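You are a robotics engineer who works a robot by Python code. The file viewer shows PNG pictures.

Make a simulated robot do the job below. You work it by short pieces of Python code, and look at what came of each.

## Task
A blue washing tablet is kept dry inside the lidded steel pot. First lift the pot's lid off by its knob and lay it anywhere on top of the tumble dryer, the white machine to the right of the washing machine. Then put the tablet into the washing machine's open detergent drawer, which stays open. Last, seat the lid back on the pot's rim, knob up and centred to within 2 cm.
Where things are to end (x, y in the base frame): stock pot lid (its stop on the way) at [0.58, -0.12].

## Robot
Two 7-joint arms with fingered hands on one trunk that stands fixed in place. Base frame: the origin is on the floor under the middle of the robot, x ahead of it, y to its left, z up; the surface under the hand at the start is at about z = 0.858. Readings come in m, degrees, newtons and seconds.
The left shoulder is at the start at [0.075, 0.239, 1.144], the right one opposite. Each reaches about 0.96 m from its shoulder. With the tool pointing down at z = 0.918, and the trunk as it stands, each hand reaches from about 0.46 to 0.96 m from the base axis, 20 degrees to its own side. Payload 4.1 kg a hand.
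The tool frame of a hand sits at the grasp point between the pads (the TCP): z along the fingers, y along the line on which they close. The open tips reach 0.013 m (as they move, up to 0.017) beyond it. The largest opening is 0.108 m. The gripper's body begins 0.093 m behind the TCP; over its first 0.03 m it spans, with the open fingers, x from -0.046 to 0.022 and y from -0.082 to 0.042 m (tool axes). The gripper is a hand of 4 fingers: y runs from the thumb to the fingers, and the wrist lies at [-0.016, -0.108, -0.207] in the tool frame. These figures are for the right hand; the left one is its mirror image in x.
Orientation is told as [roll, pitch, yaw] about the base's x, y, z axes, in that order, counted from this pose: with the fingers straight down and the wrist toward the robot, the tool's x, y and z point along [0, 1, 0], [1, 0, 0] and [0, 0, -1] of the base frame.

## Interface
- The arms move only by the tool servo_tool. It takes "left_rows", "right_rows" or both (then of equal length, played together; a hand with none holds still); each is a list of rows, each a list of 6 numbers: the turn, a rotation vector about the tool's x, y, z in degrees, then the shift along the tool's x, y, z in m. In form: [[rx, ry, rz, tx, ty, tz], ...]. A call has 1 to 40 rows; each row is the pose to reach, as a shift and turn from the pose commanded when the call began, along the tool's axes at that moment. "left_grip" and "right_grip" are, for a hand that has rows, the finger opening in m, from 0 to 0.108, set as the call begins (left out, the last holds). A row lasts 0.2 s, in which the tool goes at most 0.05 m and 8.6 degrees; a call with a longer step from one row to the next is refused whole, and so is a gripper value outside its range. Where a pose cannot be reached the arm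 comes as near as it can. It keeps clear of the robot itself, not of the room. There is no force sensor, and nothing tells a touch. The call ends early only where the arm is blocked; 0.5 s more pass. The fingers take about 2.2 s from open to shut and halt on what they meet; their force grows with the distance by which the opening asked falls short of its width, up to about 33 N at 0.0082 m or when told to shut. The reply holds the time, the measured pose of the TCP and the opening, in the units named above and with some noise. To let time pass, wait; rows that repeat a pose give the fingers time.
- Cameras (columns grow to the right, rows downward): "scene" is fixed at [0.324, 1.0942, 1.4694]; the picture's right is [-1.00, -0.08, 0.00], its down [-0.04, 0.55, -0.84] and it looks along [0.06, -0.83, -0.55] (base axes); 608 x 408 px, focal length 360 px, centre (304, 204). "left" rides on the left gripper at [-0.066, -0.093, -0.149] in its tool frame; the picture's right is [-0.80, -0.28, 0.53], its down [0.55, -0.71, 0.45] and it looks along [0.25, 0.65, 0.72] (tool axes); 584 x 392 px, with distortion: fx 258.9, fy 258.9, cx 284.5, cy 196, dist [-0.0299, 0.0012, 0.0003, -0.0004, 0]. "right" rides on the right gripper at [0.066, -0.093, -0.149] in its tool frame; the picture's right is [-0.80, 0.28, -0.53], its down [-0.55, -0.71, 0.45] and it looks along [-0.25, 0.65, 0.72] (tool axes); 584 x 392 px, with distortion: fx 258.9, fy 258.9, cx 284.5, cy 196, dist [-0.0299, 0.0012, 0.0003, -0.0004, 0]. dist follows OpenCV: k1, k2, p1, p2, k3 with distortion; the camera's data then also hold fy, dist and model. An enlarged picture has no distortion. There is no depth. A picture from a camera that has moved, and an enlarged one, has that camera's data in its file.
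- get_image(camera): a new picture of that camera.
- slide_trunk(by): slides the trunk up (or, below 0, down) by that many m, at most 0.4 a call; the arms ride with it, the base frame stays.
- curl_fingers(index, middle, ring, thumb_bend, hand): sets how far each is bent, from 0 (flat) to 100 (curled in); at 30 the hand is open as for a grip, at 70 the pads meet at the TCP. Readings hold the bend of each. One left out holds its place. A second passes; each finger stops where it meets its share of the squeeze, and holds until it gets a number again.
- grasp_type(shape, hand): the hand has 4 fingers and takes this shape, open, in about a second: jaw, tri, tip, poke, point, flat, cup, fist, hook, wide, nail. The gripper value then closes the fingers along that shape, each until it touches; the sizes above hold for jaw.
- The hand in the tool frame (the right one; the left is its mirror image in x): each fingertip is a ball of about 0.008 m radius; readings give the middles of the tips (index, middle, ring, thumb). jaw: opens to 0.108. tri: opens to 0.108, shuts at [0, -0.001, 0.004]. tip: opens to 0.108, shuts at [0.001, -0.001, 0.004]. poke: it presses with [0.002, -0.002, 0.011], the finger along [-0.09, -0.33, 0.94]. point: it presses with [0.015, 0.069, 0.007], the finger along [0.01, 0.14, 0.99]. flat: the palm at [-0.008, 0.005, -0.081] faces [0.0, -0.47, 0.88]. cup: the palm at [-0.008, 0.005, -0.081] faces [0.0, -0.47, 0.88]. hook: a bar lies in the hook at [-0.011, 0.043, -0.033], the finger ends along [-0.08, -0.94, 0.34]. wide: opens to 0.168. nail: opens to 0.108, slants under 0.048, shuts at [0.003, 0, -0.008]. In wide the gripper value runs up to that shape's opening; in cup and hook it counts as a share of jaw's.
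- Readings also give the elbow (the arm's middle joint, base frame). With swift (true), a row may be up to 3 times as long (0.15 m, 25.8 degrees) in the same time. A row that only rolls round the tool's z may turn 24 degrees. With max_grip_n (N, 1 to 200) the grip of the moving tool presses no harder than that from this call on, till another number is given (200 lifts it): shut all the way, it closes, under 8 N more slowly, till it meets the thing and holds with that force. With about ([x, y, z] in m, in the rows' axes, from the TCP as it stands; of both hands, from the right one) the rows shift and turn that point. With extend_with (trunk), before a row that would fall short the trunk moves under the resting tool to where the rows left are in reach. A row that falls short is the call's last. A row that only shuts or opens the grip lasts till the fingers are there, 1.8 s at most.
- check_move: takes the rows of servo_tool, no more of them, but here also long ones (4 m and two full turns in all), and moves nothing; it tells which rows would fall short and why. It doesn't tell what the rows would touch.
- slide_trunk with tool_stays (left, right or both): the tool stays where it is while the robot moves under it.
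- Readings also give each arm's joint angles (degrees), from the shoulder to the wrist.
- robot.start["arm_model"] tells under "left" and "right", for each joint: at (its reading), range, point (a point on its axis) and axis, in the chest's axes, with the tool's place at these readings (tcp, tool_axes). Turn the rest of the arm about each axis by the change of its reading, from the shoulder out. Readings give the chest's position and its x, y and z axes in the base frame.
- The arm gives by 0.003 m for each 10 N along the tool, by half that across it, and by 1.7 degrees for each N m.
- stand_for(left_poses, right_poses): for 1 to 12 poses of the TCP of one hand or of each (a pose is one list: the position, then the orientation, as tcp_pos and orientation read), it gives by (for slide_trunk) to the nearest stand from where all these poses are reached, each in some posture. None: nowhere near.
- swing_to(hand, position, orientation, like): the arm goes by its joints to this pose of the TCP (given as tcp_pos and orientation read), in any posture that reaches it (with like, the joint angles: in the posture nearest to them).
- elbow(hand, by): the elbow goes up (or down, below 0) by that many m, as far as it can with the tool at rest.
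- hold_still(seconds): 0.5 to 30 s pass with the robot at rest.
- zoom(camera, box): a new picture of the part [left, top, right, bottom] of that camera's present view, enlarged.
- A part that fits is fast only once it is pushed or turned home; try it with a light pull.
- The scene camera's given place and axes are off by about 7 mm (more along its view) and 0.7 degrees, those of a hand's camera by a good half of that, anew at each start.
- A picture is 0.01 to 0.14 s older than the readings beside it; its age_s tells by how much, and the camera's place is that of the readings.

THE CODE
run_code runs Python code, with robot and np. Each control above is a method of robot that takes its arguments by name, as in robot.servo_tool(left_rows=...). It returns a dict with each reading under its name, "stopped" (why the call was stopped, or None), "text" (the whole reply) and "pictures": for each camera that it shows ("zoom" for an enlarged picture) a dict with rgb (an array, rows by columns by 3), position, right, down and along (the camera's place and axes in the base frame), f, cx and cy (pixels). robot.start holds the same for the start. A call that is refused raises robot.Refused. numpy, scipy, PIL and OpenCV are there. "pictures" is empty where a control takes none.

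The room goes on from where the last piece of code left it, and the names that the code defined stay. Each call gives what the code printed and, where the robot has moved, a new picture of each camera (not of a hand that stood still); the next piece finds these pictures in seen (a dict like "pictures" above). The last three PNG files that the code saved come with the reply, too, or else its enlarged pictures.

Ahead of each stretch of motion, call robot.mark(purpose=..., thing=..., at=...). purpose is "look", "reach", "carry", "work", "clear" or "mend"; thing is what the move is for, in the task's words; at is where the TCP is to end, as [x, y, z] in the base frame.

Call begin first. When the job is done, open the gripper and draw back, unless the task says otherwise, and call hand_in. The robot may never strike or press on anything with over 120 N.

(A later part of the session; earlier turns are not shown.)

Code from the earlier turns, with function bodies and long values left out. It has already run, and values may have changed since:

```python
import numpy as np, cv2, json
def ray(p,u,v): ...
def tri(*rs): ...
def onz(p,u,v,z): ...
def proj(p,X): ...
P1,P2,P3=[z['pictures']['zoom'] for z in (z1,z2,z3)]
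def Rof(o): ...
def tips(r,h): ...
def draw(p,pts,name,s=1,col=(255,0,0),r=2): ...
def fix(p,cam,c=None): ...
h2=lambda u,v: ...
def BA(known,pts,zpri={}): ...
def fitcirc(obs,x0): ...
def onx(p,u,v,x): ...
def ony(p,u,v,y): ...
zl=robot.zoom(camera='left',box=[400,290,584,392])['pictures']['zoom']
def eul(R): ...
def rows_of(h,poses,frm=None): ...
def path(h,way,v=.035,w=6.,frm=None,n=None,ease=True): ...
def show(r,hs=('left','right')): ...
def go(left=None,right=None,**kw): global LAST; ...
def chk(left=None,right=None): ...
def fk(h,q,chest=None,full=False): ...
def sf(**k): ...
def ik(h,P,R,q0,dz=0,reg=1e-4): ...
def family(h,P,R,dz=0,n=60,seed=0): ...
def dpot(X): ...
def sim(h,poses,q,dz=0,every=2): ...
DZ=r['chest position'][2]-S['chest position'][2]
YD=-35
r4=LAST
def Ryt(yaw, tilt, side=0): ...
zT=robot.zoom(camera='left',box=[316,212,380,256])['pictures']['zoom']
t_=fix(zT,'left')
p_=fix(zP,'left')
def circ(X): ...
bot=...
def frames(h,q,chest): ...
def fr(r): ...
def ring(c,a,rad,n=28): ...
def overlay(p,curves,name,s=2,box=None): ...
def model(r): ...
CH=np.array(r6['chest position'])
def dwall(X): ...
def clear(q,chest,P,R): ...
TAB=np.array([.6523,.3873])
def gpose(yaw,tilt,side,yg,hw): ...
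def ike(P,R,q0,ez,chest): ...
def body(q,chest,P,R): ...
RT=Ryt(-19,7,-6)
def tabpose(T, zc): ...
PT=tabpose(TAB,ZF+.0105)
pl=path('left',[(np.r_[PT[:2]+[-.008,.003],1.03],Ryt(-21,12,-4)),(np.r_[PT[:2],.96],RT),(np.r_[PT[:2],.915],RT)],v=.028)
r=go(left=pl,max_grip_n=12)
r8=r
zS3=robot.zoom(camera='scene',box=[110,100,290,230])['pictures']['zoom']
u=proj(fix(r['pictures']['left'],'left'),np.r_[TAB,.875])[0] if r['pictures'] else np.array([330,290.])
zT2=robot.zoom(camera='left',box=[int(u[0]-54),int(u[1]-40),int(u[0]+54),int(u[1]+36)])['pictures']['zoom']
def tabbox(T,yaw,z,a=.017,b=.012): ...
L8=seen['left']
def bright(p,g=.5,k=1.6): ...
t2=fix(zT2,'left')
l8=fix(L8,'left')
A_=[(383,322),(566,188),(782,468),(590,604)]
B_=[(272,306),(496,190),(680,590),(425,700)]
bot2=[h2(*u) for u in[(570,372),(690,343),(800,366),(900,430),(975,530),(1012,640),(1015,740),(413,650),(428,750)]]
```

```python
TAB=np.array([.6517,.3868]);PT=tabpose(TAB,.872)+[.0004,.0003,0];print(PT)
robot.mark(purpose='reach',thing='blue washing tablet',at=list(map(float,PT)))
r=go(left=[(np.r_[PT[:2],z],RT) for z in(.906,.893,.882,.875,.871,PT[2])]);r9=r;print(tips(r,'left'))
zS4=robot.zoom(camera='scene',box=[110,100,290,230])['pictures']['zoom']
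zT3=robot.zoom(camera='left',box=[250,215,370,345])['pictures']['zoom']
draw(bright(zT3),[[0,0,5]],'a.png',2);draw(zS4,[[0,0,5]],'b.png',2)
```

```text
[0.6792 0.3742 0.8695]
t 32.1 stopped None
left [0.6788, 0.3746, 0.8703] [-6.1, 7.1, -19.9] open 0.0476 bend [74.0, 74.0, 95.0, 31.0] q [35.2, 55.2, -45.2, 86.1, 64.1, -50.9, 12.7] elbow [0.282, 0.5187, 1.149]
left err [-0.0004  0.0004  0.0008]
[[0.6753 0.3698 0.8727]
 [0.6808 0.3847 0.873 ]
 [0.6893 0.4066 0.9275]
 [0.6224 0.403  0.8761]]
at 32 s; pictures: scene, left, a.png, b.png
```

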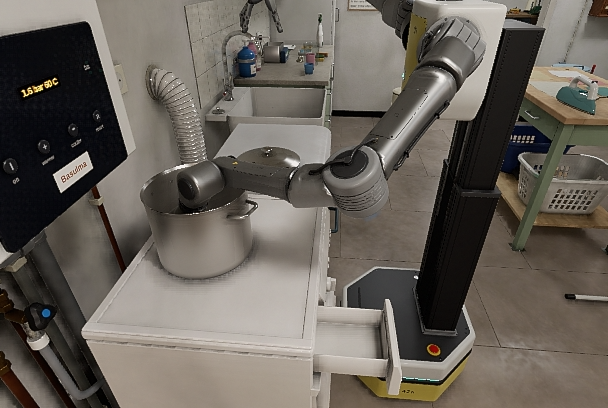

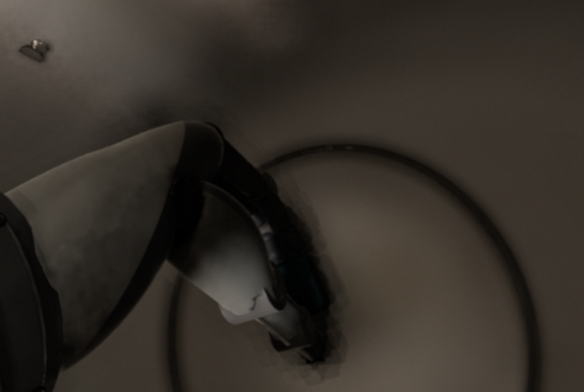

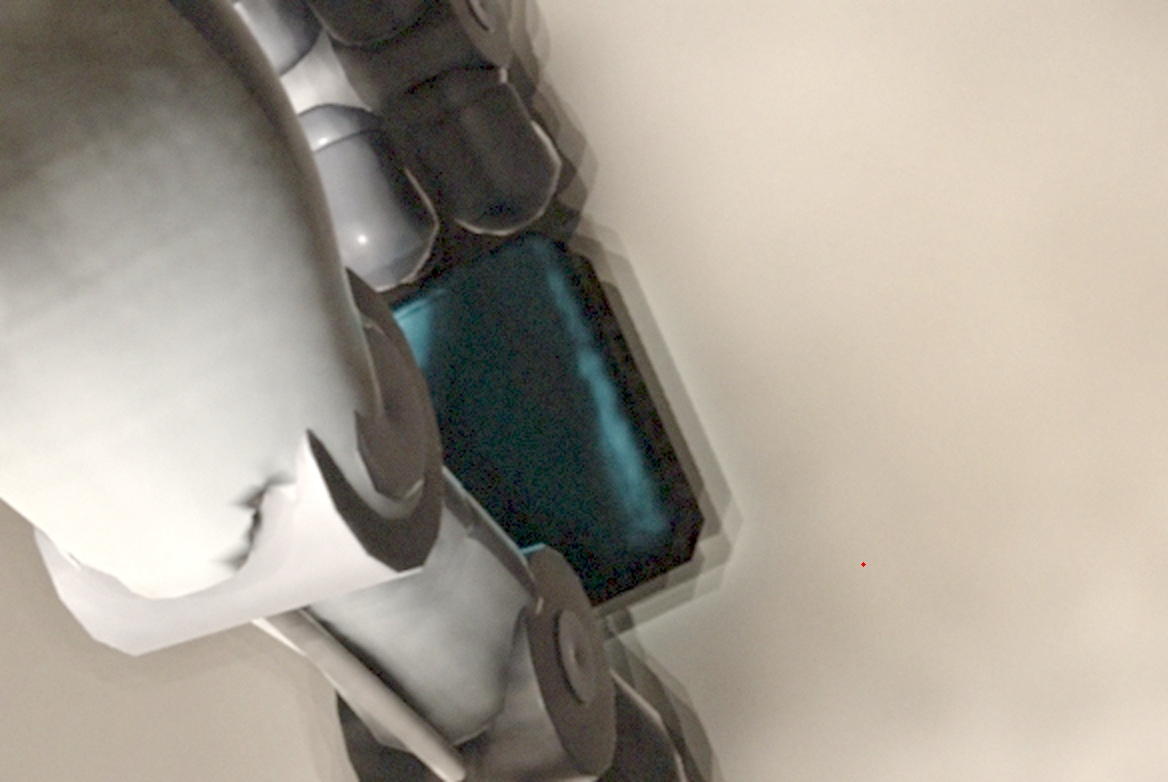

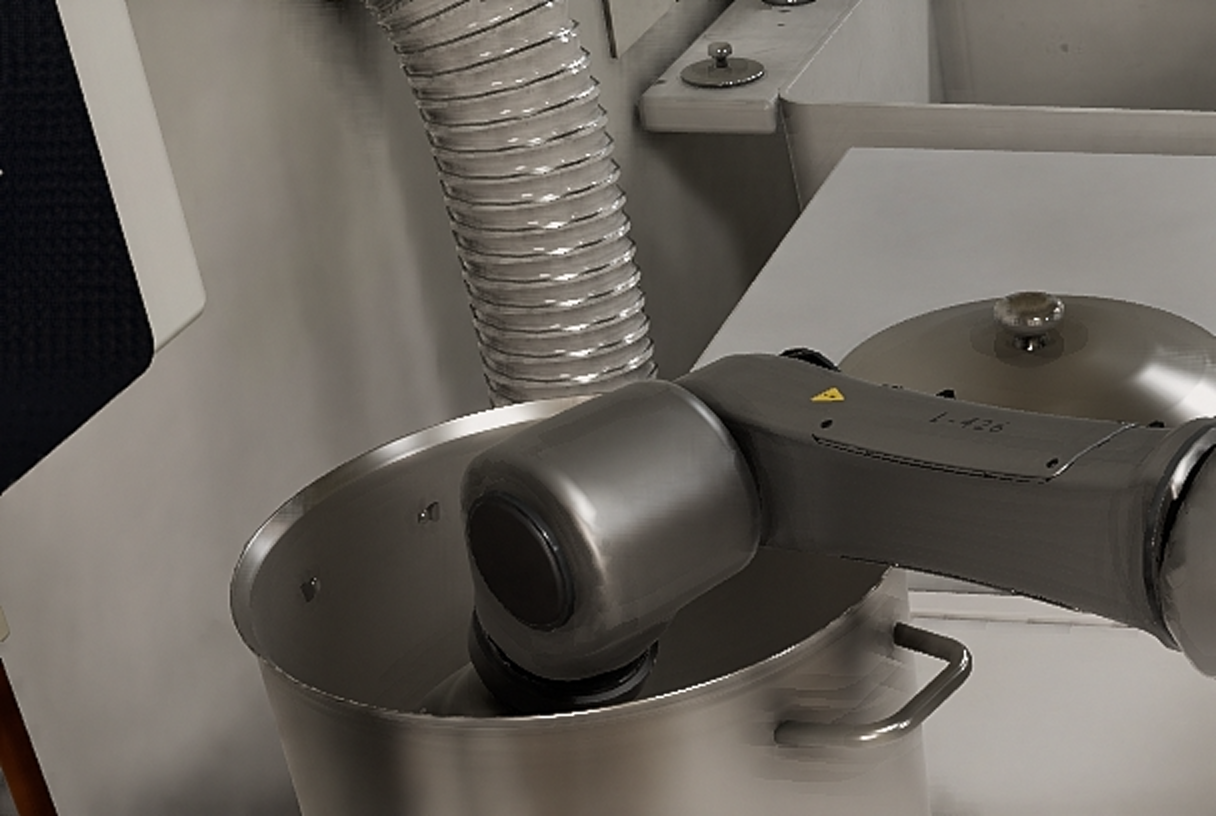

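```python
r=robot.curl_fingers(hand='left',thumb_bend=50);show(r,['left']);print(r['left_fingertips']);print(tips(r,'left'));r10=r
zT4=robot.zoom(camera='left',box=[250,215,370,345])['pictures']['zoom']
draw(bright(zT4),[[0,0,5]],'a.png',2)
```

```text
t 33.3 stopped None
left [0.6787, 0.3745, 0.8706] [-6.1, 7.1, -19.9] open 0.0355 bend [74.0, 74.0, 95.0, 42.0] q [35.2, 55.2, -45.2, 86.0, 64.1, -50.9, 12.7] elbow [0.282, 0.5187, 1.149]
[[-0.0059, -0.0012, -0.0015], [0.0108, -0.0006, -0.0045], [0.0275, -0.0081, -0.0599], [0.0056, -0.0509, 0.0028]]
[[0.6759 0.3694 0.8729]
 [0.6823 0.3851 0.874 ]
 [0.6892 0.4065 0.9278]
 [0.6326 0.3968 0.8735]]
at 33 s; pictures: scene, left, a.png
```

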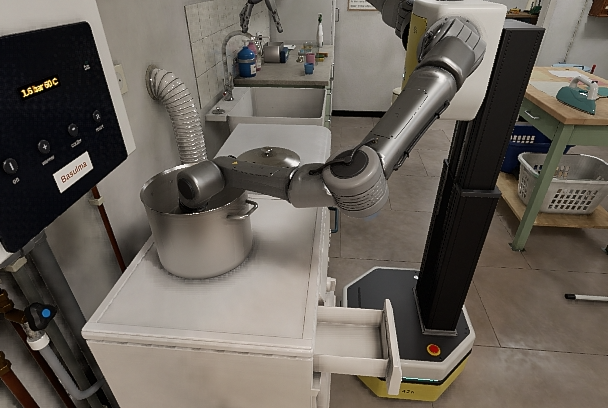

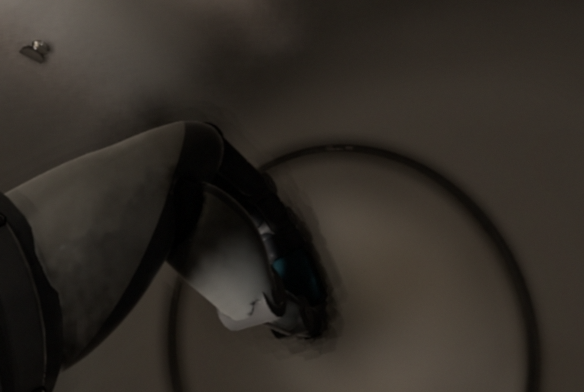

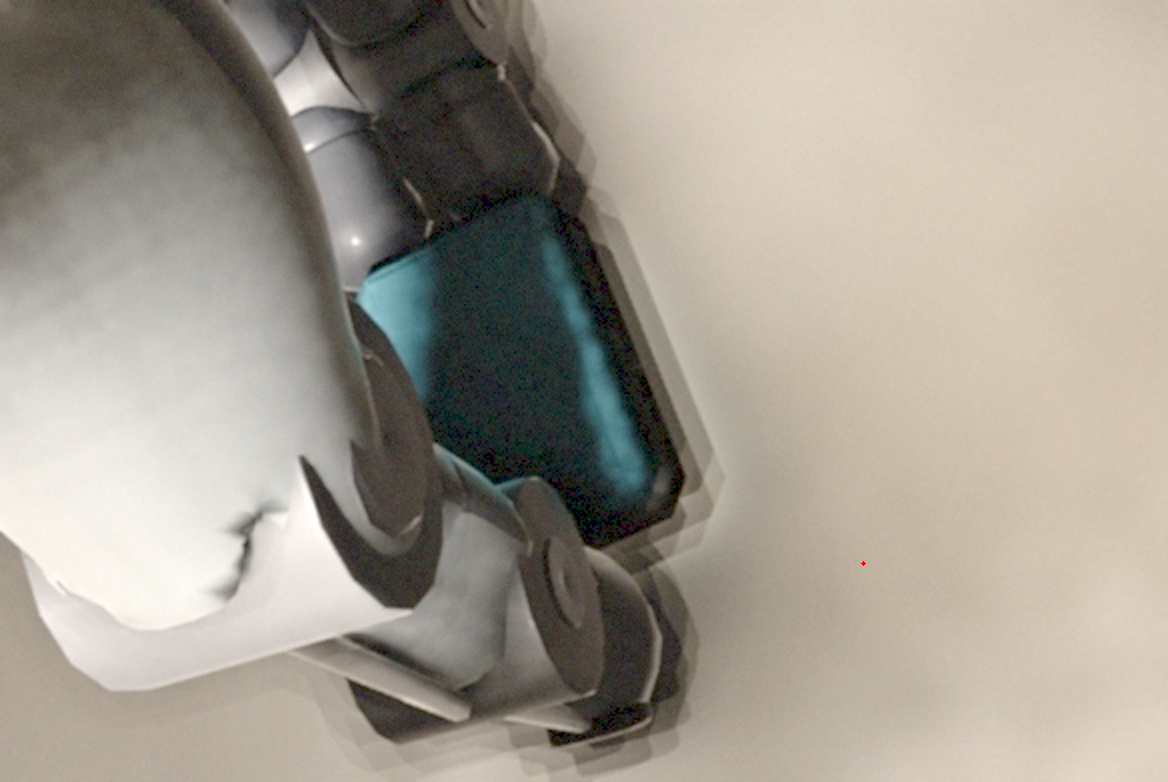

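```python
robot.mark(purpose='carry',thing='blue washing tablet',at=[.28,.58,.765])
pl=path('left',[(np.r_[PT[:2],.93],RT),(np.r_[PT[:2]+[-.004,.002],1.0],RT),([.655,.39,1.09],Ryt(-15,8,-4))],v=.028)
q=np.array(r10['left_joint angles'])
print([min(clear(ik('left',P,R,q,DZ,1e-3)[0],CH,P,R).values()) for P,R in pl])
r=go(left=pl);r11=r;print(r['left_fingertips'])
zS5=robot.zoom(camera='scene',box=[150,130,240,200])['pictures']['zoom']
zT5=robot.zoom(camera='left',box=[250,215,370,345])['pictures']['zoom']
draw(zT5,[[0,0,5]],'a.png',2);draw(fix(zS5,'scene'),tips(r,'left'),'b.png',2)
p2=fix(P2,'scene')
for y in(.635,.642,.65): print(y,ony(p2,157,238,y),ony(p2,156,291,y),ony(p2,385,308,y))
for y in(.505,.515,.52): print(y,ony(p2,170,83,y),ony(p2,168,137,y))
print(tri(ray(p2,170,83),ray(fix(zl,'left'),*h2(238,592))))
```

```text
[0.009, 0.009, 0.009, 0.009, 0.013, 0.029, 0.037, 0.058, 0.076, 0.085]
t 35.7 stopped None
left [0.6548, 0.3896, 1.0906] [-4.0, 7.7, -15.3] open 0.0356 bend [74.0, 74.0, 95.0, 42.0] q [44.2, 72.2, -37.4, 105.9, 74.0, -68.9, 26.2] elbow [0.2656, 0.5679, 1.2657]
left err [-0.0002 -0.0004  0.0006]
[[-0.0071, -0.003, -0.0018], [0.0114, -0.0017, -0.0039], [0.0275, -0.0081, -0.0599], [0.0058, -0.0507, 0.0029]]
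0.635 [0.3489 0.635  0.8002] [0.3488 0.635  0.742 ] [0.1962 0.635  0.7448]
0.642 [0.3486 0.642  0.8103] [0.3484 0.642  0.753 ] [0.1981 0.642  0.7558]
0.65 [0.3482 0.65   0.8219] [0.348  0.65   0.7656] [0.2004 0.65   0.7683]
0.505 [0.3482 0.505  0.8002] [0.3485 0.505  0.7396]
0.515 [0.3478 0.515  0.8115] [0.3481 0.515  0.7519]
0.52 [0.3476 0.52   0.8171] [0.348 0.52  0.758]
(array([0.3471, 0.5073, 0.8029]), [0.0009617069370992399, 0.0009617069370992091])
at 36 s; pictures: scene, left, a.png, b.png
```

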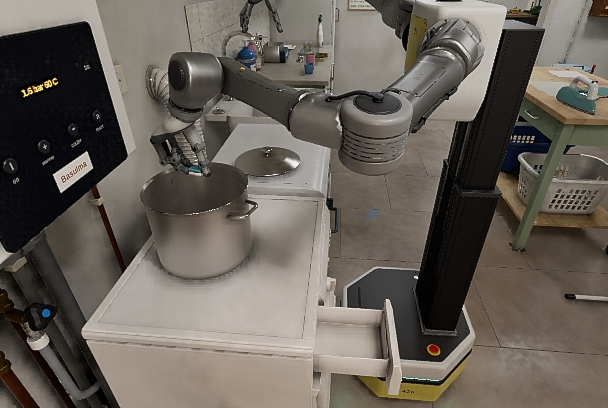

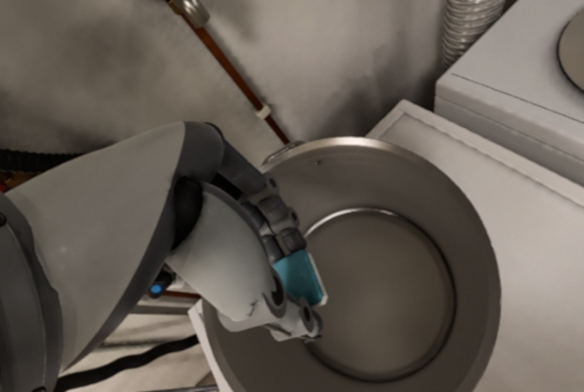

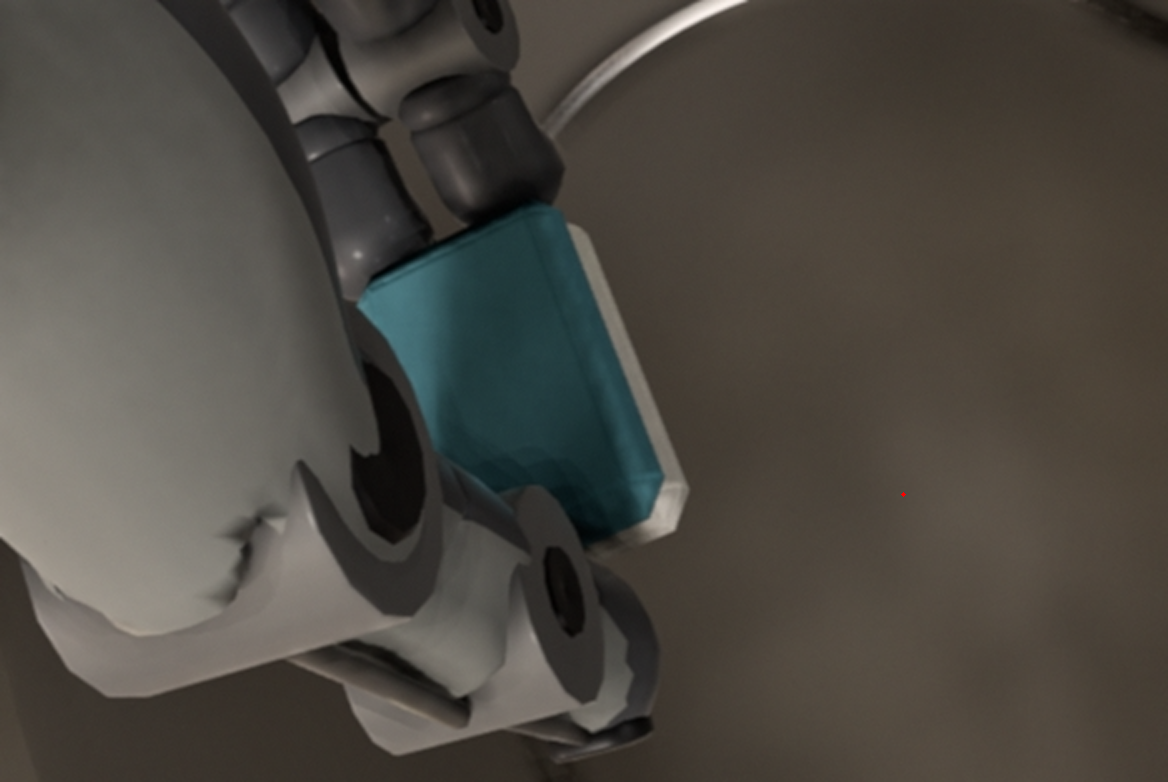

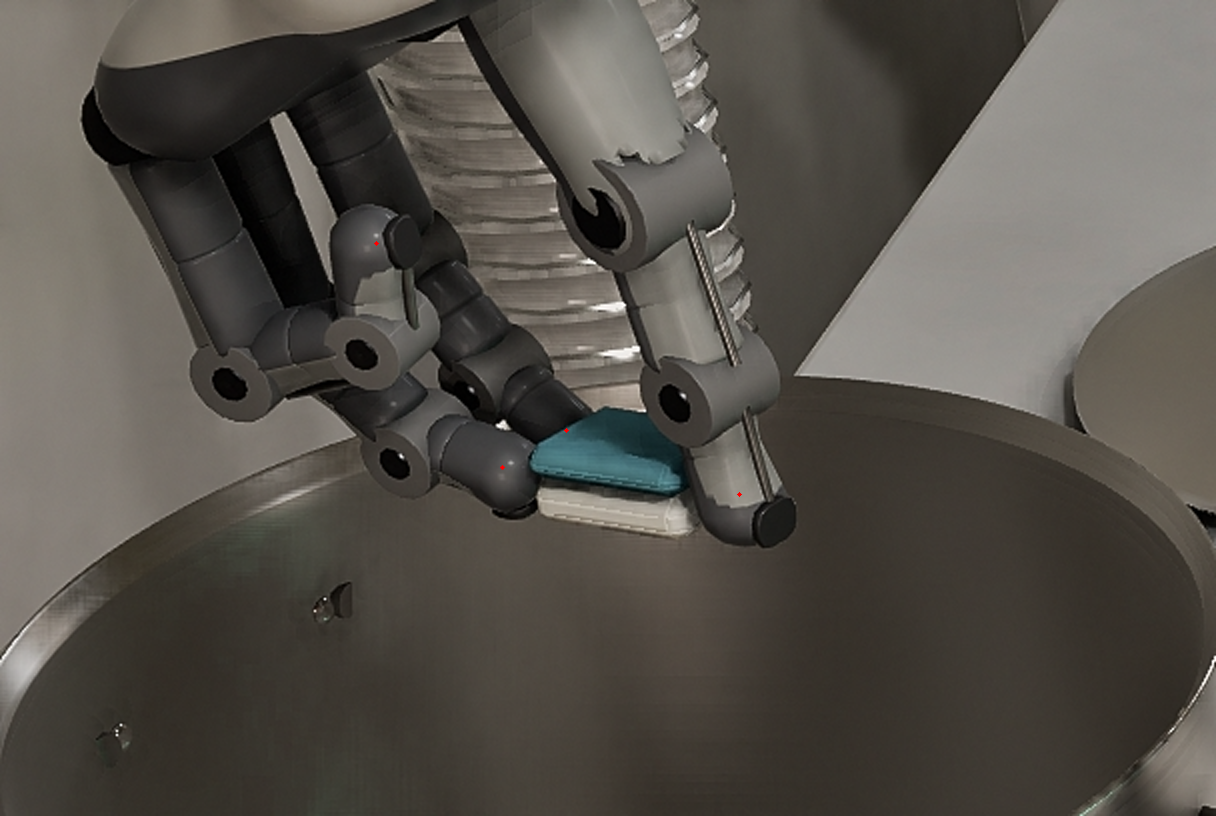

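```python
HP=np.array([[x,y,z] for xs,y,z in(((-.016,.021),.028,-.012),((-.019,.039),.05,-.04),((-.02,.04),.056,-.085),((-.005,.02),-.075,0),((-.008,.022),-.08,-.04),((-.022,.046),-.085,-.11),((-.09,-.045),-.093,-.149),((-.09,-.045),-.12,-.16),((.051,),-.03,-.12),((.051,),.02,-.1)) for x in xs])
def dbox(X,lo,hi):
    d=np.maximum(np.array(lo)-X,X-np.array(hi));return np.where(d.max(1)>0,np.linalg.norm(np.maximum(d,0),axis=1),d.max(1))
OB=[([.345,.1,0],[.83,.665,.858]),([.17,.485,.73],[.2,.665,.826]),([.2,.505,.74],[.35,.512,.805]),([.2,.632,.74],[.35,.64,.805])]
def dclear(P,R): return min(dbox(P+HP@R.T,*o).min() for o in OB)
for yaw in(0,15,30,45,60,90):
    R=Ryt(yaw,7,-6);best=max((min(dclear(np.array([x,y,z]),R) for z in(.757,.78,.81,.85)),x,y) for x in np.arange(.25,.32,.004) for y in np.arange(.55,.61,.004))
    print(yaw,np.round(best,3))
```

```text
0 [0.001 0.278 0.602]
15 [-0.001  0.278  0.602]
30 [0.    0.282 0.598]
45 [0.008 0.282 0.586]
60 [0.006 0.294 0.586]
90 [0.027 0.302 0.55 ]
at 36 s; pictures: none, as the robot has not moved
```

```python
HP=np.array([[x,y,z] for xs,y,z in(((-.015,.02),.008,0),((-.016,.021),.028,-.012),((-.019,.038),.047,-.038),((-.02,.04),.053,-.083),((-.003,.016),-.069,.002),((-.005,.018),-.069,-.022),((-.008,.02),-.072,-.05),((-.012,.028),-.076,-.08),((-.022,.046),-.085,-.11),((-.09,-.045),-.093,-.149),((-.09,-.045),-.12,-.16),((.051,),-.03,-.12),((.051,),.02,-.1)) for x in xs])
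OB=[([.345,.1,0],[.83,.665,.858]),([.1,.485,.73],[.2,.665,.826]),([.2,.45,.7],[.35,.511,.805]),([.2,.633,.7],[.35,.7,.805])]
for yaw in(15,30,45,60,75):
  for tilt,side in((7,-6),(2,-3),(2,3)):
    R=Ryt(yaw,tilt,side);best=max((min(dclear(np.array([x,y,z]),R) for z in(.758,.79,.83)),x,y) for x in np.arange(.26,.32,.003) for y in np.arange(.56,.61,.003))
    print(yaw,tilt,side,np.round(best,3))
```

```text
15 7 -6 [0.004 0.275 0.575]
15 2 -3 [0.006 0.281 0.575]
15 2 3 [0.006 0.278 0.578]
30 7 -6 [0.007 0.278 0.563]
30 2 -3 [0.008 0.281 0.566]
30 2 3 [0.007 0.278 0.569]
45 7 -6 [0.002 0.29  0.563]
45 2 -3 [0.004 0.29  0.566]
45 2 3 [0.004 0.284 0.569]
60 7 -6 [-0.003  0.305  0.569]
60 2 -3 [-0.001  0.302  0.572]
60 2 3 [-0.001  0.296  0.572]
75 7 -6 [-0.003  0.317  0.575]
75 2 -3 [-0.002  0.317  0.578]
75 2 3 [-0.001  0.308  0.578]
at 36 s; pictures: none, as the robot has not moved
```

```python
RDr=Ryt(28,1,-2);PD=np.array([.281,.568,.759]);print(dclear(PD,RDr))
pl=path('left',[([.56,.455,1.095],Ryt(-5,6,-3)),([.42,.525,1.03],Ryt(12,3,-2)),([.305,.563,.92],Ryt(26,1,-2)),(np.r_[PD[:2],.85],RDr)],v=.035)
qd=sim('left',pl+[(PD,RDr)],r11['left_joint angles'],DZ,every=1)
print([round(dclear(P,R),3) for P,R in pl]);print([round(float(dpot(P+HP@R.T).min()),3) for P,R in pl])
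c=chk(left=pl+[(PD,RDr)])
```

```text
0.00789273631690901
0 [0.645 0.397 1.091] [ 43.  73. -37. 106.  74. -68.  27.] elb [0.26  0.575 1.266] dpot 0.252 e 0.0
1 [0.624 0.413 1.093] [ 39.  77. -35. 110.  74. -67.  29.] elb [0.234 0.588 1.276] dpot 0.259 e 0.0
2 [0.595 0.433 1.095] [ 34.  83. -33. 115.  74. -63.  33.] elb [0.2   0.603 1.294] dpot 0.264 e 0.0
3 [0.567 0.451 1.095] [ 27.  89. -31. 119.  73. -58.  37.] elb [0.165 0.613 1.319] dpot 0.27 e 0.0
4 [0.539 0.467 1.093] [ 20.  96. -29. 123.  71. -52.  43.] elb [0.133 0.617 1.354] dpot 0.277 e 0.0
5 [0.509 0.483 1.083] [ 13. 104. -30. 127.  67. -42.  51.] elb [0.108 0.612 1.399] dpot 0.282 e 0.0
6 [0.48  0.498 1.068] [  8. 112. -37. 129.  56. -31.  64.] elb [0.095 0.6   1.442] dpot 0.286 e 0.0
7 [0.452 0.511 1.051] [  9. 116. -48. 130.  38. -24.  82.] elb [0.088 0.592 1.465] dpot 0.292 e 0.0
8 [0.425 0.523 1.033] [ 13. 118. -60. 130.  20. -21.  98.] elb [0.079 0.589 1.471] dpot 0.3 e 0.0
9 [0.398 0.533 1.015] [ 17. 119. -71. 129.   3. -20. 114.] elb [0.071 0.589 1.472] dpot 0.311 e 0.0
10 [0.371 0.543 0.994] [ 20. 118. -81. 127. -12. -21. 129.] elb [0.066 0.591 1.468] dpot 0.322 e 0.0
11 [0.344 0.552 0.971] [ 21. 117. -87. 126. -24. -24. 141.] elb [0.066 0.594 1.46 ] dpot 0.33 e 0.0
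12 [0.322 0.559 0.945] [ 19. 115. -90. 124. -32. -27. 149.] elb [0.069 0.599 1.447] dpot 0.337 e 0.0
13 [0.304 0.563 0.918] [ 18. 112. -93. 121. -37. -31. 154.] elb [0.074 0.606 1.429] dpot 0.343 e 0.0
14 [0.291 0.566 0.888] [ 16. 108. -94. 118. -40. -34. 157.] elb [0.08  0.613 1.404] dpot 0.346 e 0.0
15 [0.284 0.568 0.862] [ 14. 105. -95. 116. -41. -35. 159.] elb [0.084 0.617 1.381] dpot 0.347 e 0.0
16 [0.281 0.568 0.85 ] [ 14. 103. -95. 114. -42. -36. 160.] elb [0.086 0.619 1.369] dpot 0.348 e 0.0
17 [0.281 0.568 0.759] [ 12.  90. -95. 101. -44. -38. 162.] elb [0.101 0.621 1.282] dpot 0.349 e 0.0
[np.float64(0.231), np.float64(0.233), np.float64(0.235), np.float64(0.235), np.float64(0.233), np.float64(0.223), np.float64(0.209), np.float64(0.192), np.float64(0.174), np.float64(0.156), np.float64(0.135), np.float64(0.112), np.float64(0.088), np.float64(0.067), np.float64(0.047), np.float64(0.033), np.float64(0.026)]
[0.039, 0.041, 0.043, 0.043, 0.043, 0.044, 0.053, 0.07, 0.086, 0.103, 0.126, 0.154, 0.175, 0.194, 0.211, 0.225, 0.232]
every row is in reach
left fingertips at the last pose, as now bent (base frame): [[0.281, 0.56, 0.761], [0.274, 0.577, 0.762], [0.261, 0.59, 0.818], [0.233, 0.549, 0.756]]
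at 36 s; pictures: scene
```

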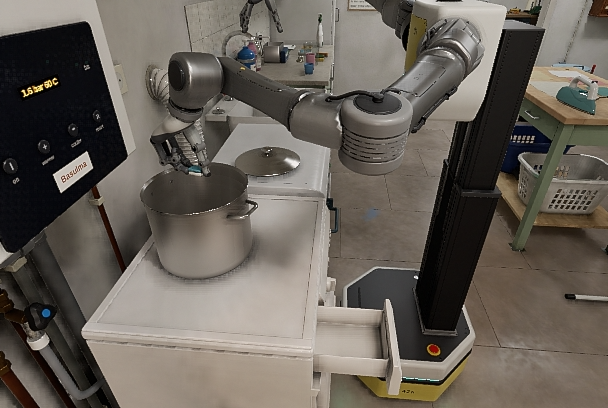

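```python
robot.mark(purpose='carry',thing='blue washing tablet',at=list(map(float,PD)))
r=go(left=pl);r12=r;print(r['left_fingertips'],r['chest position'])
zS6=robot.zoom(camera='scene',box=[280,260,440,408])['pictures']['zoom']
def rect(z,x0=.2,x1=.347,y0=.509,y1=.635): return np.array([[x0,y0,z],[x1,y0,z],[x1,y1,z],[x0,y1,z]])
overlay(fix(zS6,'scene'),[rect(.803),rect(.747)],'a.png')
L12=robot.get_image(camera='left')['pictures']['left']
dens=lambda c:np.vstack([np.linspace(c[i],c[(i+1)%len(c)],12) for i in range(len(c))])
overlay(fix(L12,'left'),[dens(rect(.803)),dens(rect(.747))],'b.png')
```

```text
t 39.6 stopped None
left [0.2806, 0.5686, 0.8487] [-2.1, 0.9, 27.8] open 0.0355 bend [74.0, 74.0, 95.0, 42.0] q [13.5, 102.8, -95.0, 113.8, -43.2, -36.4, 161.0] elbow [0.0857, 0.6204, 1.3701]
left err [-0.0004  0.0006 -0.0013]
[[-0.0071, -0.003, -0.0018], [0.0114, -0.0017, -0.0039], [0.0275, -0.0081, -0.0599], [0.0058, -0.0507, 0.0029]] [0.0029, 0.0008, 1.3155]
at 40 s; pictures: scene, left, a.png, b.png
```

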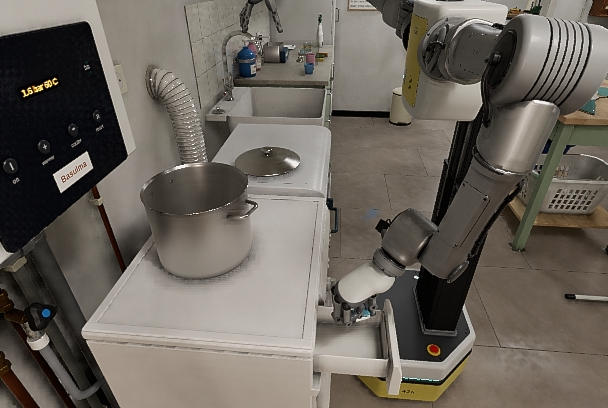

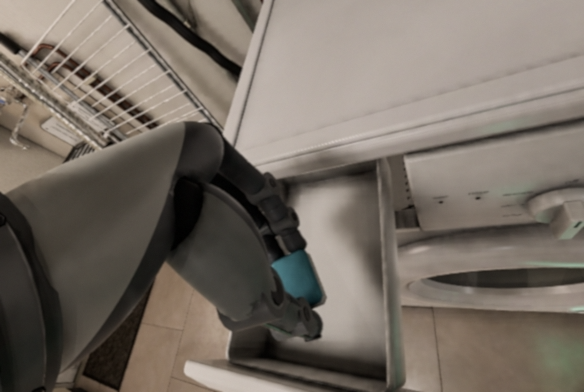

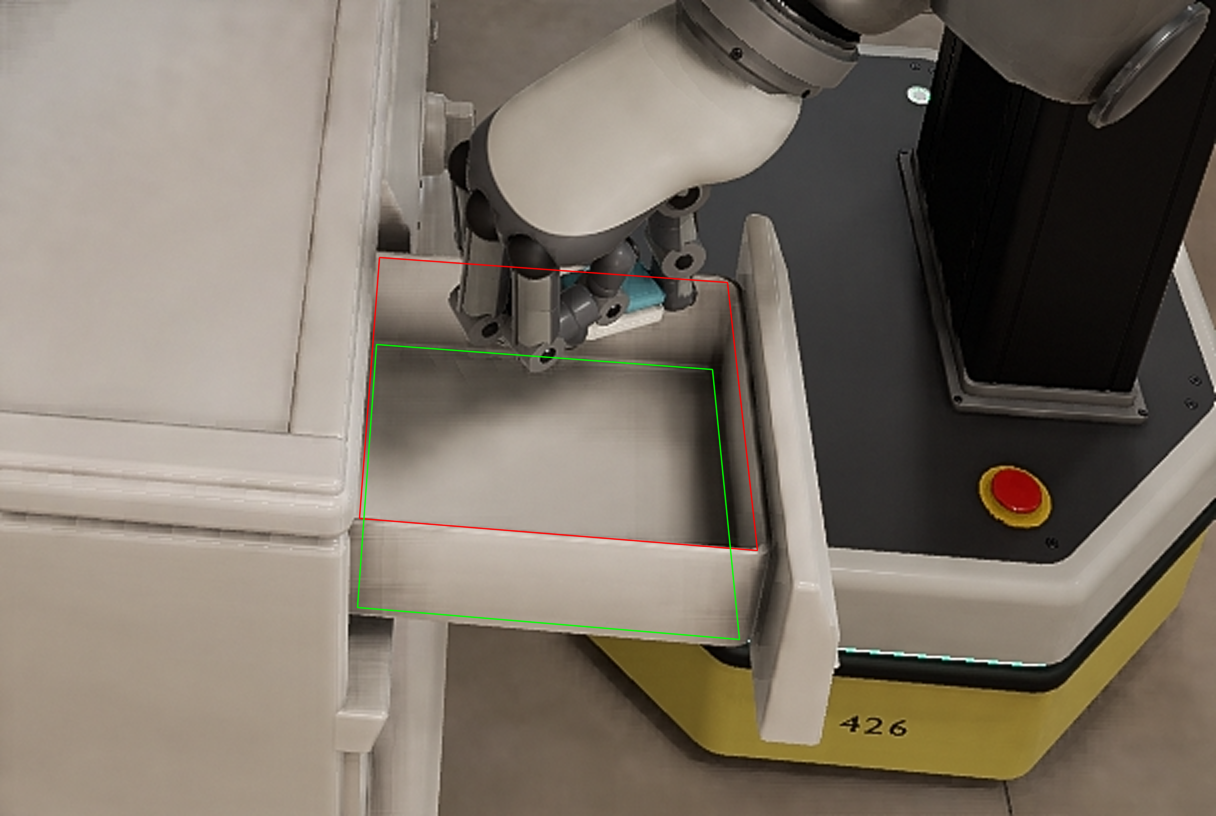

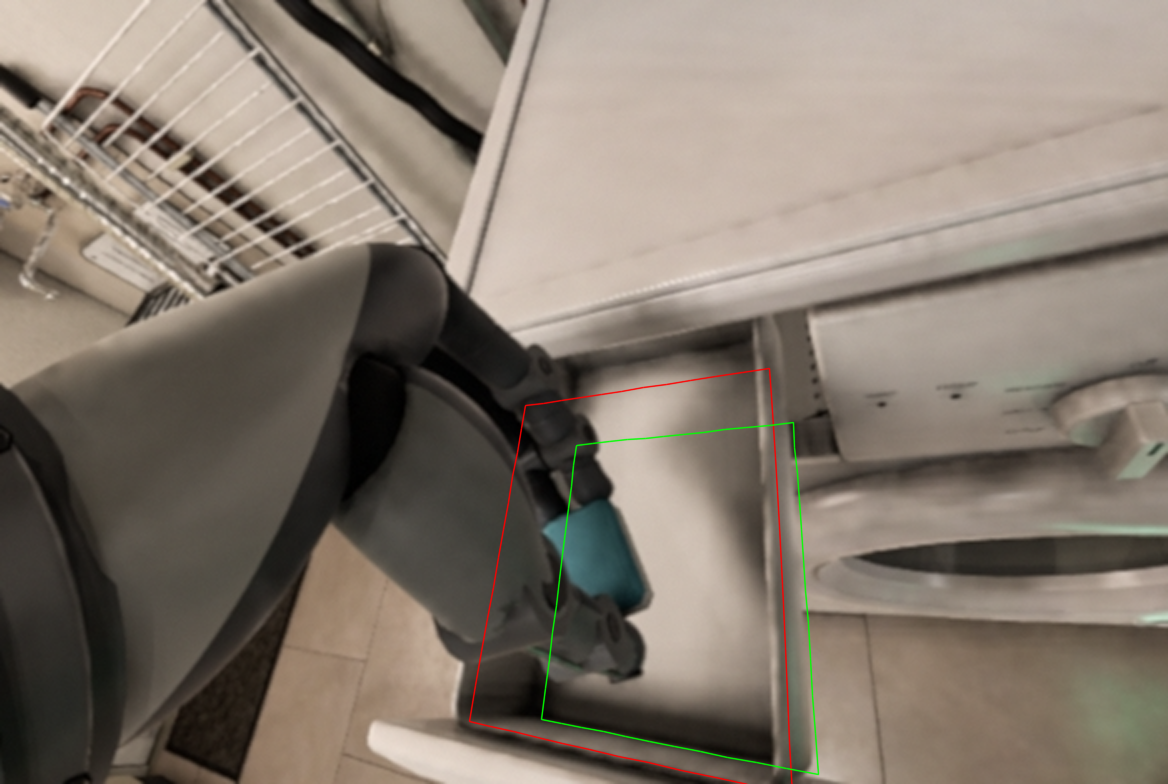

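```python
l12=fix(L12,'left');s6=fix(zS6,'scene')
print('front left top',tri(ray(s6,*h2(762,550)),ray(l12,*h2(458,719))))
print('right wall top at washer',tri(ray(s6,*h2(381,253)),ray(l12,*h2(764,372))))
for z in(.803,.808,.812): print(z,'R',onz(l12,*h2(770,600),z),onz(s6,*h2(720,277),z),'L',onz(l12,*h2(459,690),z),onz(s6,*h2(560,534),z))
for z in(.747,.752,.757): print(z,'floor R outer',onz(l12,*h2(803,600),z),'inner scene',onz(s6,*h2(420,349),z),'L outer scene',onz(s6,*h2(560,628),z),'front',onz(l12,*h2(680,742),z),onz(s6,*h2(722,460),z))
print('washer edge',onz(l12,*h2(700,298),.858),onz(s6,*h2(358,380),.858))
```

```text
front left top (array([0.1996, 0.6375, 0.8071]), [0.000638859801633388, 0.0006388598016333676])
right wall top at washer (array([0.3452, 0.5102, 0.8058]), [0.0012637507828123986, 0.0012637507828123274])
0.803 R [0.2546 0.5131 0.803 ] [0.2027 0.5067 0.803 ] L [0.2102 0.6432 0.803 ] [0.2723 0.6348 0.803 ]
0.808 R [0.2539 0.5122 0.808 ] [0.2036 0.5111 0.808 ] L [0.2107 0.639  0.808 ] [0.2727 0.6383 0.808 ]
0.812 R [0.2534 0.5114 0.812 ] [0.2044 0.5147 0.812 ] L [0.2111 0.6356 0.812 ] [0.273  0.6411 0.812 ]
0.747 floor R outer [0.2627 0.5102 0.747 ] inner scene [0.3277 0.5099 0.747 ] L outer scene [0.2684 0.6367 0.747 ] front [0.2019 0.5635 0.747 ] [0.1997 0.5551 0.747 ]
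0.752 floor R outer [0.262  0.5095 0.752 ] inner scene [0.3277 0.514  0.752 ] L outer scene [0.2688 0.6399 0.752 ] front [0.2024 0.5617 0.752 ] [0.2006 0.5589 0.752 ]
0.757 floor R outer [0.2614 0.5088 0.757 ] inner scene [0.3276 0.518  0.757 ] L outer scene [0.2692 0.643  0.757 ] front [0.2029 0.56   0.757 ] [0.2014 0.5626 0.757 ]
washer edge [0.347  0.5213 0.858 ] [0.3496 0.6162 0.858 ]
at 40 s; pictures: none, as the robot has not moved
```

```python
PD=np.array([.282,.571,.7655])
robot.mark(purpose='carry',thing='blue washing tablet',at=list(map(float,PD)))
r=go(left=[(np.r_[PD[:2],z],RDr) for z in(.84,.82,.798,.781,.771,PD[2])]);r13=r;print(tips(r,'left'))
zS7=robot.zoom(camera='scene',box=[300,285,420,385])['pictures']['zoom']
zL7=robot.zoom(camera='left',box=[220,170,440,370])['pictures']['zoom']
draw(zS7,[[0,0,5]],'a.png',2)
```

```text
t 41.3 stopped None
left [0.2808, 0.5722, 0.7648] [-2.1, 1.0, 27.8] open 0.0355 bend [74.0, 74.0, 95.0, 42.0] q [12.7, 90.8, -96.3, 101.6, -45.1, -37.8, 163.9] elbow [0.1016, 0.6236, 1.2905]
left err [-0.0012  0.0012 -0.0007]
[[0.2815 0.5646 0.7669]
 [0.274  0.5816 0.7683]
 [0.2607 0.5952 0.8238]
 [0.2333 0.5536 0.7626]]
at 41 s; pictures: scene, left, a.png
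```

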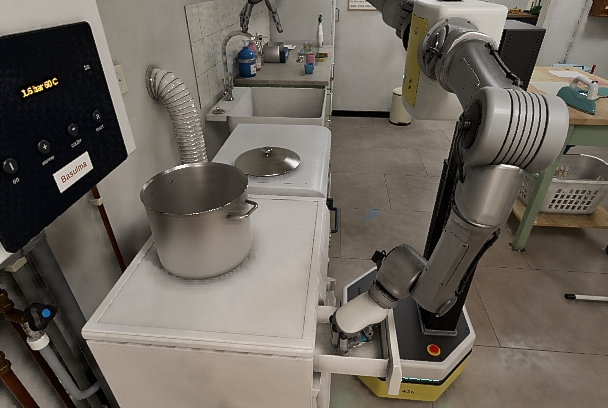

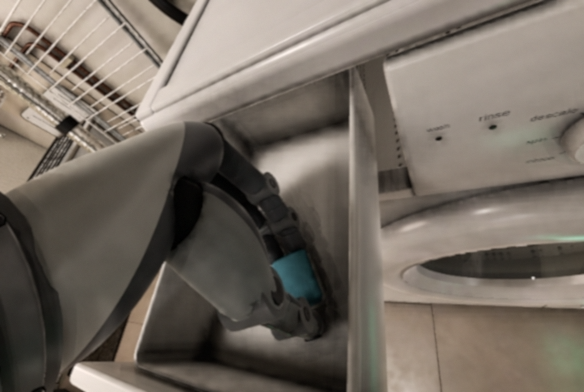

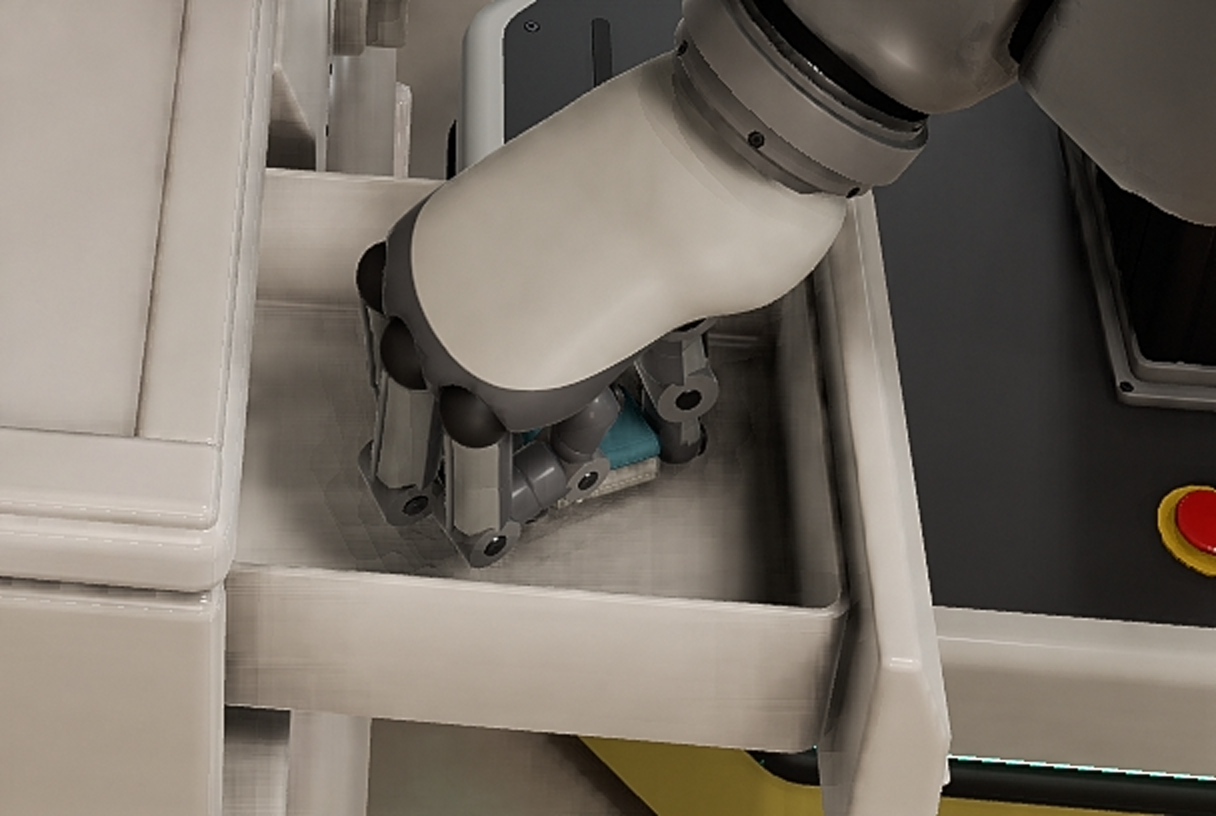

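```python
robot.mark(purpose='clear',thing='blue washing tablet',at=[.282,.571,.87])
r=robot.curl_fingers(hand='left',index=71,middle=71,thumb_bend=34);show(r,['left']);print(r['left_fingertips']);r14=r
zS8=robot.zoom(camera='scene',box=[300,285,420,385])['pictures']['zoom']
zL8=robot.zoom(camera='left',box=[240,205,380,350])['pictures']['zoom']
RK=Rof([0,0,YD])
back=[(np.r_[PD[:2],.85],RDr),([.305,.563,.93],Ryt(26,1,-2)),([.42,.50,1.06],Ryt(10,1,-1)),([.53,.38,1.115],Ryt(-12,0,0)),([.585,.17,1.11],Ryt(-27,0,0)),([.582,-.07,1.02],RK),([.58,-.12,.96],RK)]
pl=path('left',back,v=.042);print(len(pl))
sim('left',pl,r['left_joint angles'],DZ,every=2)
print([round(float(dpot(P+HP@R.T).min()),3) for P,R in pl])
c=chk(left=pl)
```

```text
t 42.5 stopped None
left [0.2809, 0.5722, 0.7652] [-1.9, 1.0, 27.7] open 0.0543 bend [72.0, 72.0, 95.0, 32.0] q [12.8, 90.9, -96.3, 101.7, -45.1, -37.9, 163.8] elbow [0.1016, 0.6236, 1.2905]
[[-0.008, 0.002, 0.0013], [0.0111, 0.0027, 0.0019], [0.0275, -0.0081, -0.0599], [0.0079, -0.065, 0.001]]
28
0 [0.282 0.571 0.78 ] [ 14.  93. -96. 104. -44. -37. 163.] elb [0.1   0.622 1.303] dpot 0.347 e 0.0
2 [0.282 0.571 0.852] [ 15. 103. -96. 114. -42. -36. 160.] elb [0.087 0.619 1.372] dpot 0.349 e 0.0
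4 [0.305 0.563 0.93 ] [ 18. 114. -92. 123. -36. -30. 154.] elb [0.07  0.602 1.44 ] dpot 0.346 e 0.0
6 [0.35  0.542 0.997] [ 17. 121. -81. 129. -21. -24. 139.] elb [0.062 0.585 1.481] dpot 0.337 e 0.0
8 [0.407 0.509 1.05 ] [  5. 124. -57. 132.   0. -20. 119.] elb [0.08  0.571 1.507] dpot 0.321 e 0.0
10 [0.463 0.464 1.087] [-15. 129. -28. 130.  12. -15. 111.] elb [0.123 0.551 1.53 ] dpot 0.305 e 0.0
12 [0.518 0.402 1.113] [-31. 136.  -6. 125.  14.  -9. 111.] elb [0.177 0.52  1.548] dpot 0.294 e 0.0
14 [0.55  0.332 1.115] [-42. 142.   9. 122.  14.  -8. 113.] elb [0.226 0.492 1.55 ] dpot 0.282 e 0.0
16 [0.575 0.25  1.113] [-56. 144.  34. 124.  42. -20.  86.] elb [0.268 0.485 1.519] dpot 0.277 e 0.0
18 [0.585 0.168 1.11 ] [-63. 144.  48. 127.  46. -26.  80.] elb [0.28  0.487 1.501] dpot 0.296 e 0.036
20 [0.585 0.087 1.095] [-63. 144.  51. 131.  41. -25.  85.] elb [0.281 0.486 1.502] dpot 0.314 e 0.094
22 [0.584 0.007 1.064] [-63. 144.  51. 133.  34. -23.  91.] elb [0.281 0.486 1.502] dpot 0.324 e 0.1639
24 [ 0.582 -0.064  1.024] [-63. 144.  50. 135.  27. -22.  97.] elb [0.281 0.487 1.502] dpot 0.329 e 0.2347
26 [ 0.58  -0.112  0.973] [-63. 144.  48. 136.  19. -21. 103.] elb [0.28  0.487 1.501] dpot 0.326 e 0.2972
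27 [ 0.58 -0.12  0.96] [-63. 144.  47. 136.  18. -20. 104.] elb [0.28  0.488 1.5  ] dpot 0.324 e 0.3102
[0.242, 0.242, 0.232, 0.212, 0.192, 0.173, 0.145, 0.119, 0.101, 0.085, 0.066, 0.06, 0.063, 0.065, 0.065, 0.064, 0.064, 0.079, 0.104, 0.13, 0.16, 0.192, 0.226, 0.25, 0.272, 0.292, 0.306, 0.314]
every row is in reach
left fingertips at the last pose, as now bent (base frame): [[0.577, -0.128, 0.958], [0.588, -0.114, 0.958], [0.589, -0.093, 1.02], [0.531, -0.076, 0.959]]
at 42 s; pictures: scene, left, 105_zoom.png, 106_zoom.png
```

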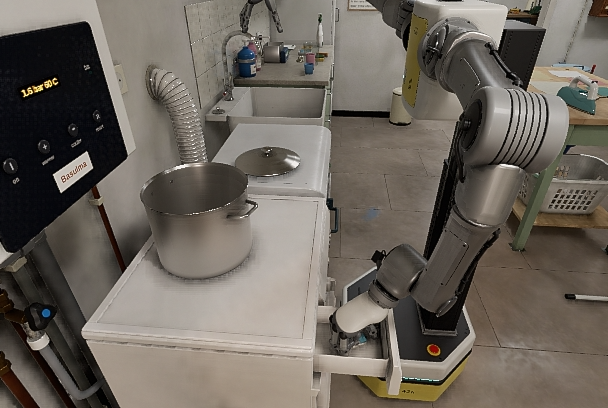

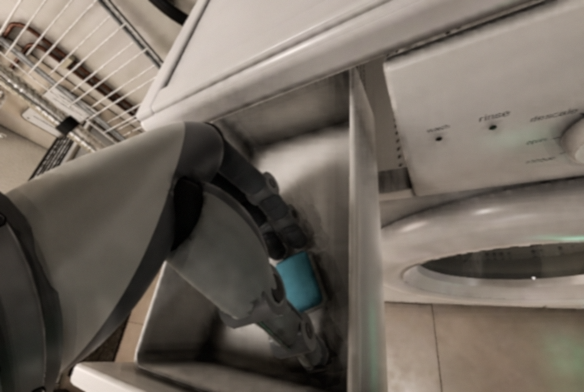

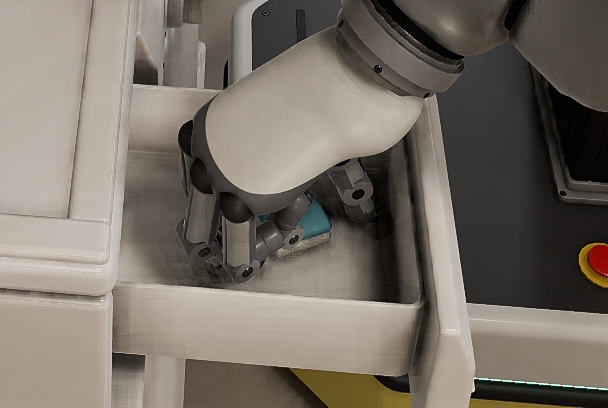

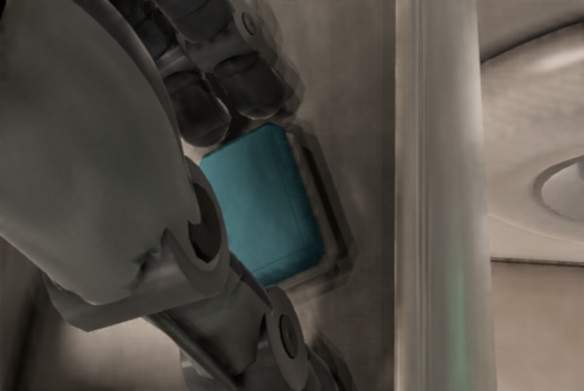

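```python
qa=np.array([18,114,-92,123,-36,-30,154.]);qa,_=ik('left',np.array([.305,.563,.96]),Ryt(26,1,-2),qa,DZ,1e-3)
qb,_=ik('left',np.array([.575,-.11,.99]),RK,np.array(r4['left_joint angles']),DZ,1e-3)
for t in np.linspace(0,1,11):
    q=qa+t*(qb-qa);P,R,J=fk('left',q,CH,True);print(round(t,1),P.round(3),np.round(eul(R)),'elb',J[3].round(2),'hand-pot',round(float(dpot(P+HP@R.T).min()),3),'washer',round(dclear(P,R),3))
back=[(np.r_[PD[:2],.85],RDr),([.305,.563,.92],Ryt(26,1,-2)),([.42,.525,1.03],Ryt(12,3,-2)),([.55,.44,1.095],Ryt(-8,6,-3)),([.60,.2,1.10],Ryt(-27,3,0)),([.582,-.07,1.02],RK),([.58,-.12,.96],RK)]
pl=path('left',back,v=.042);print(len(pl))
sim('left',pl,r14['left_joint angles'],DZ,every=2)
```

```text
0.0 [0.308 0.561 0.961] [-2.  1. 26.] elb [0.06 0.59 1.47] hand-pot 0.191 washer 0.106
0.1 [0.374 0.527 0.937] [-4. -3. 22.] elb [0.09 0.61 1.41] hand-pot 0.118 washer 0.078
0.2 [0.438 0.485 0.918] [-5. -7. 18.] elb [0.12 0.62 1.36] hand-pot 0.045 washer 0.049
0.3 [0.495 0.433 0.906] [-6. -9. 14.] elb [0.16 0.61 1.3 ] hand-pot 0.0 washer 0.034
0.4 [0.546 0.372 0.901] [ -6. -11.  11.] elb [0.2  0.6  1.25] hand-pot 0.0 washer 0.026
0.5 [0.586 0.303 0.901] [ -5. -11.   7.] elb [0.25 0.57 1.21] hand-pot 0.0 washer 0.027
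0.6 [0.615 0.226 0.908] [ -5. -10.   1.] elb [0.29 0.53 1.18] hand-pot 0.0 washer 0.034
0.7 [0.63  0.143 0.92 ] [-4. -8. -5.] elb [0.33 0.48 1.15] hand-pot 0.066 washer 0.049
0.8 [0.63  0.057 0.939] [ -2.  -6. -14.] elb [0.37 0.42 1.14] hand-pot 0.148 washer 0.072
0.9 [ 0.612 -0.029  0.963] [ -1.  -3. -23.] elb [0.4  0.36 1.13] hand-pot 0.229 washer 0.132
1.0 [ 0.578 -0.112  0.991] [ -0.  -0. -35.] elb [0.42 0.29 1.13] hand-pot 0.31 washer 0.206
29
0 [0.282 0.571 0.78 ] [ 14.  93. -96. 104. -44. -37. 163.] elb [0.1   0.622 1.303] dpot 0.347 e 0.0
2 [0.282 0.571 0.85 ] [ 15. 103. -96. 113. -42. -36. 160.] elb [0.087 0.619 1.37 ] dpot 0.348 e 0.0
4 [0.308 0.562 0.925] [ 18. 113. -93. 122. -36. -30. 153.] elb [0.072 0.604 1.434] dpot 0.342 e 0.0
6 [0.36  0.546 0.985] [ 19. 118. -81. 127. -18. -22. 135.] elb [0.067 0.592 1.466] dpot 0.324 e 0.0
8 [0.423 0.524 1.032] [  7. 119. -55. 129.  16. -20. 103.] elb [0.083 0.587 1.477] dpot 0.301 e 0.0
10 [0.494 0.489 1.072] [ 12. 108. -36. 128.  62. -36.  56.] elb [0.101 0.607 1.42 ] dpot 0.281 e 0.0
12 [0.549 0.442 1.095] [ 29.  94. -36. 123.  74. -53.  39.] elb [0.153 0.614 1.348] dpot 0.273 e 0.0
14 [0.574 0.376 1.098] [ 37.  84. -38. 124.  71. -61.  37.] elb [0.202 0.603 1.307] dpot 0.265 e 0.0
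16 [0.592 0.291 1.099] [ 45.  74. -43. 125.  64. -68.  40.] elb [0.262 0.574 1.271] dpot 0.259 e 0.0
18 [0.6   0.206 1.1  ] [ 51.  63. -48. 126.  59. -73.  44.] elb [0.318 0.533 1.244] dpot 0.243 e 0.0
20 [0.597 0.125 1.093] [ 55.  53. -52. 126.  53. -77.  48.] elb [0.363 0.484 1.221] dpot 0.214 e 0.0
22 [0.591 0.043 1.072] [ 57.  43. -58. 123.  45. -79.  52.] elb [0.396 0.424 1.194] dpot 0.184 e 0.0
24 [ 0.584 -0.032  1.041] [ 58.  33. -63. 117.  38. -79.  55.] elb [0.415 0.362 1.167] dpot 0.161 e 0.0
26 [ 0.581 -0.093  0.998] [ 58.  24. -68. 109.  32. -77.  57.] elb [0.419 0.307 1.142] dpot 0.151 e 0.0
28 [ 0.58 -0.12  0.96] [ 56.  19. -71. 103.  28. -73.  57.] elb [0.412 0.282 1.123] dpot 0.154 e 0.0
at 42 s; pictures: none, as the robot has not moved
```

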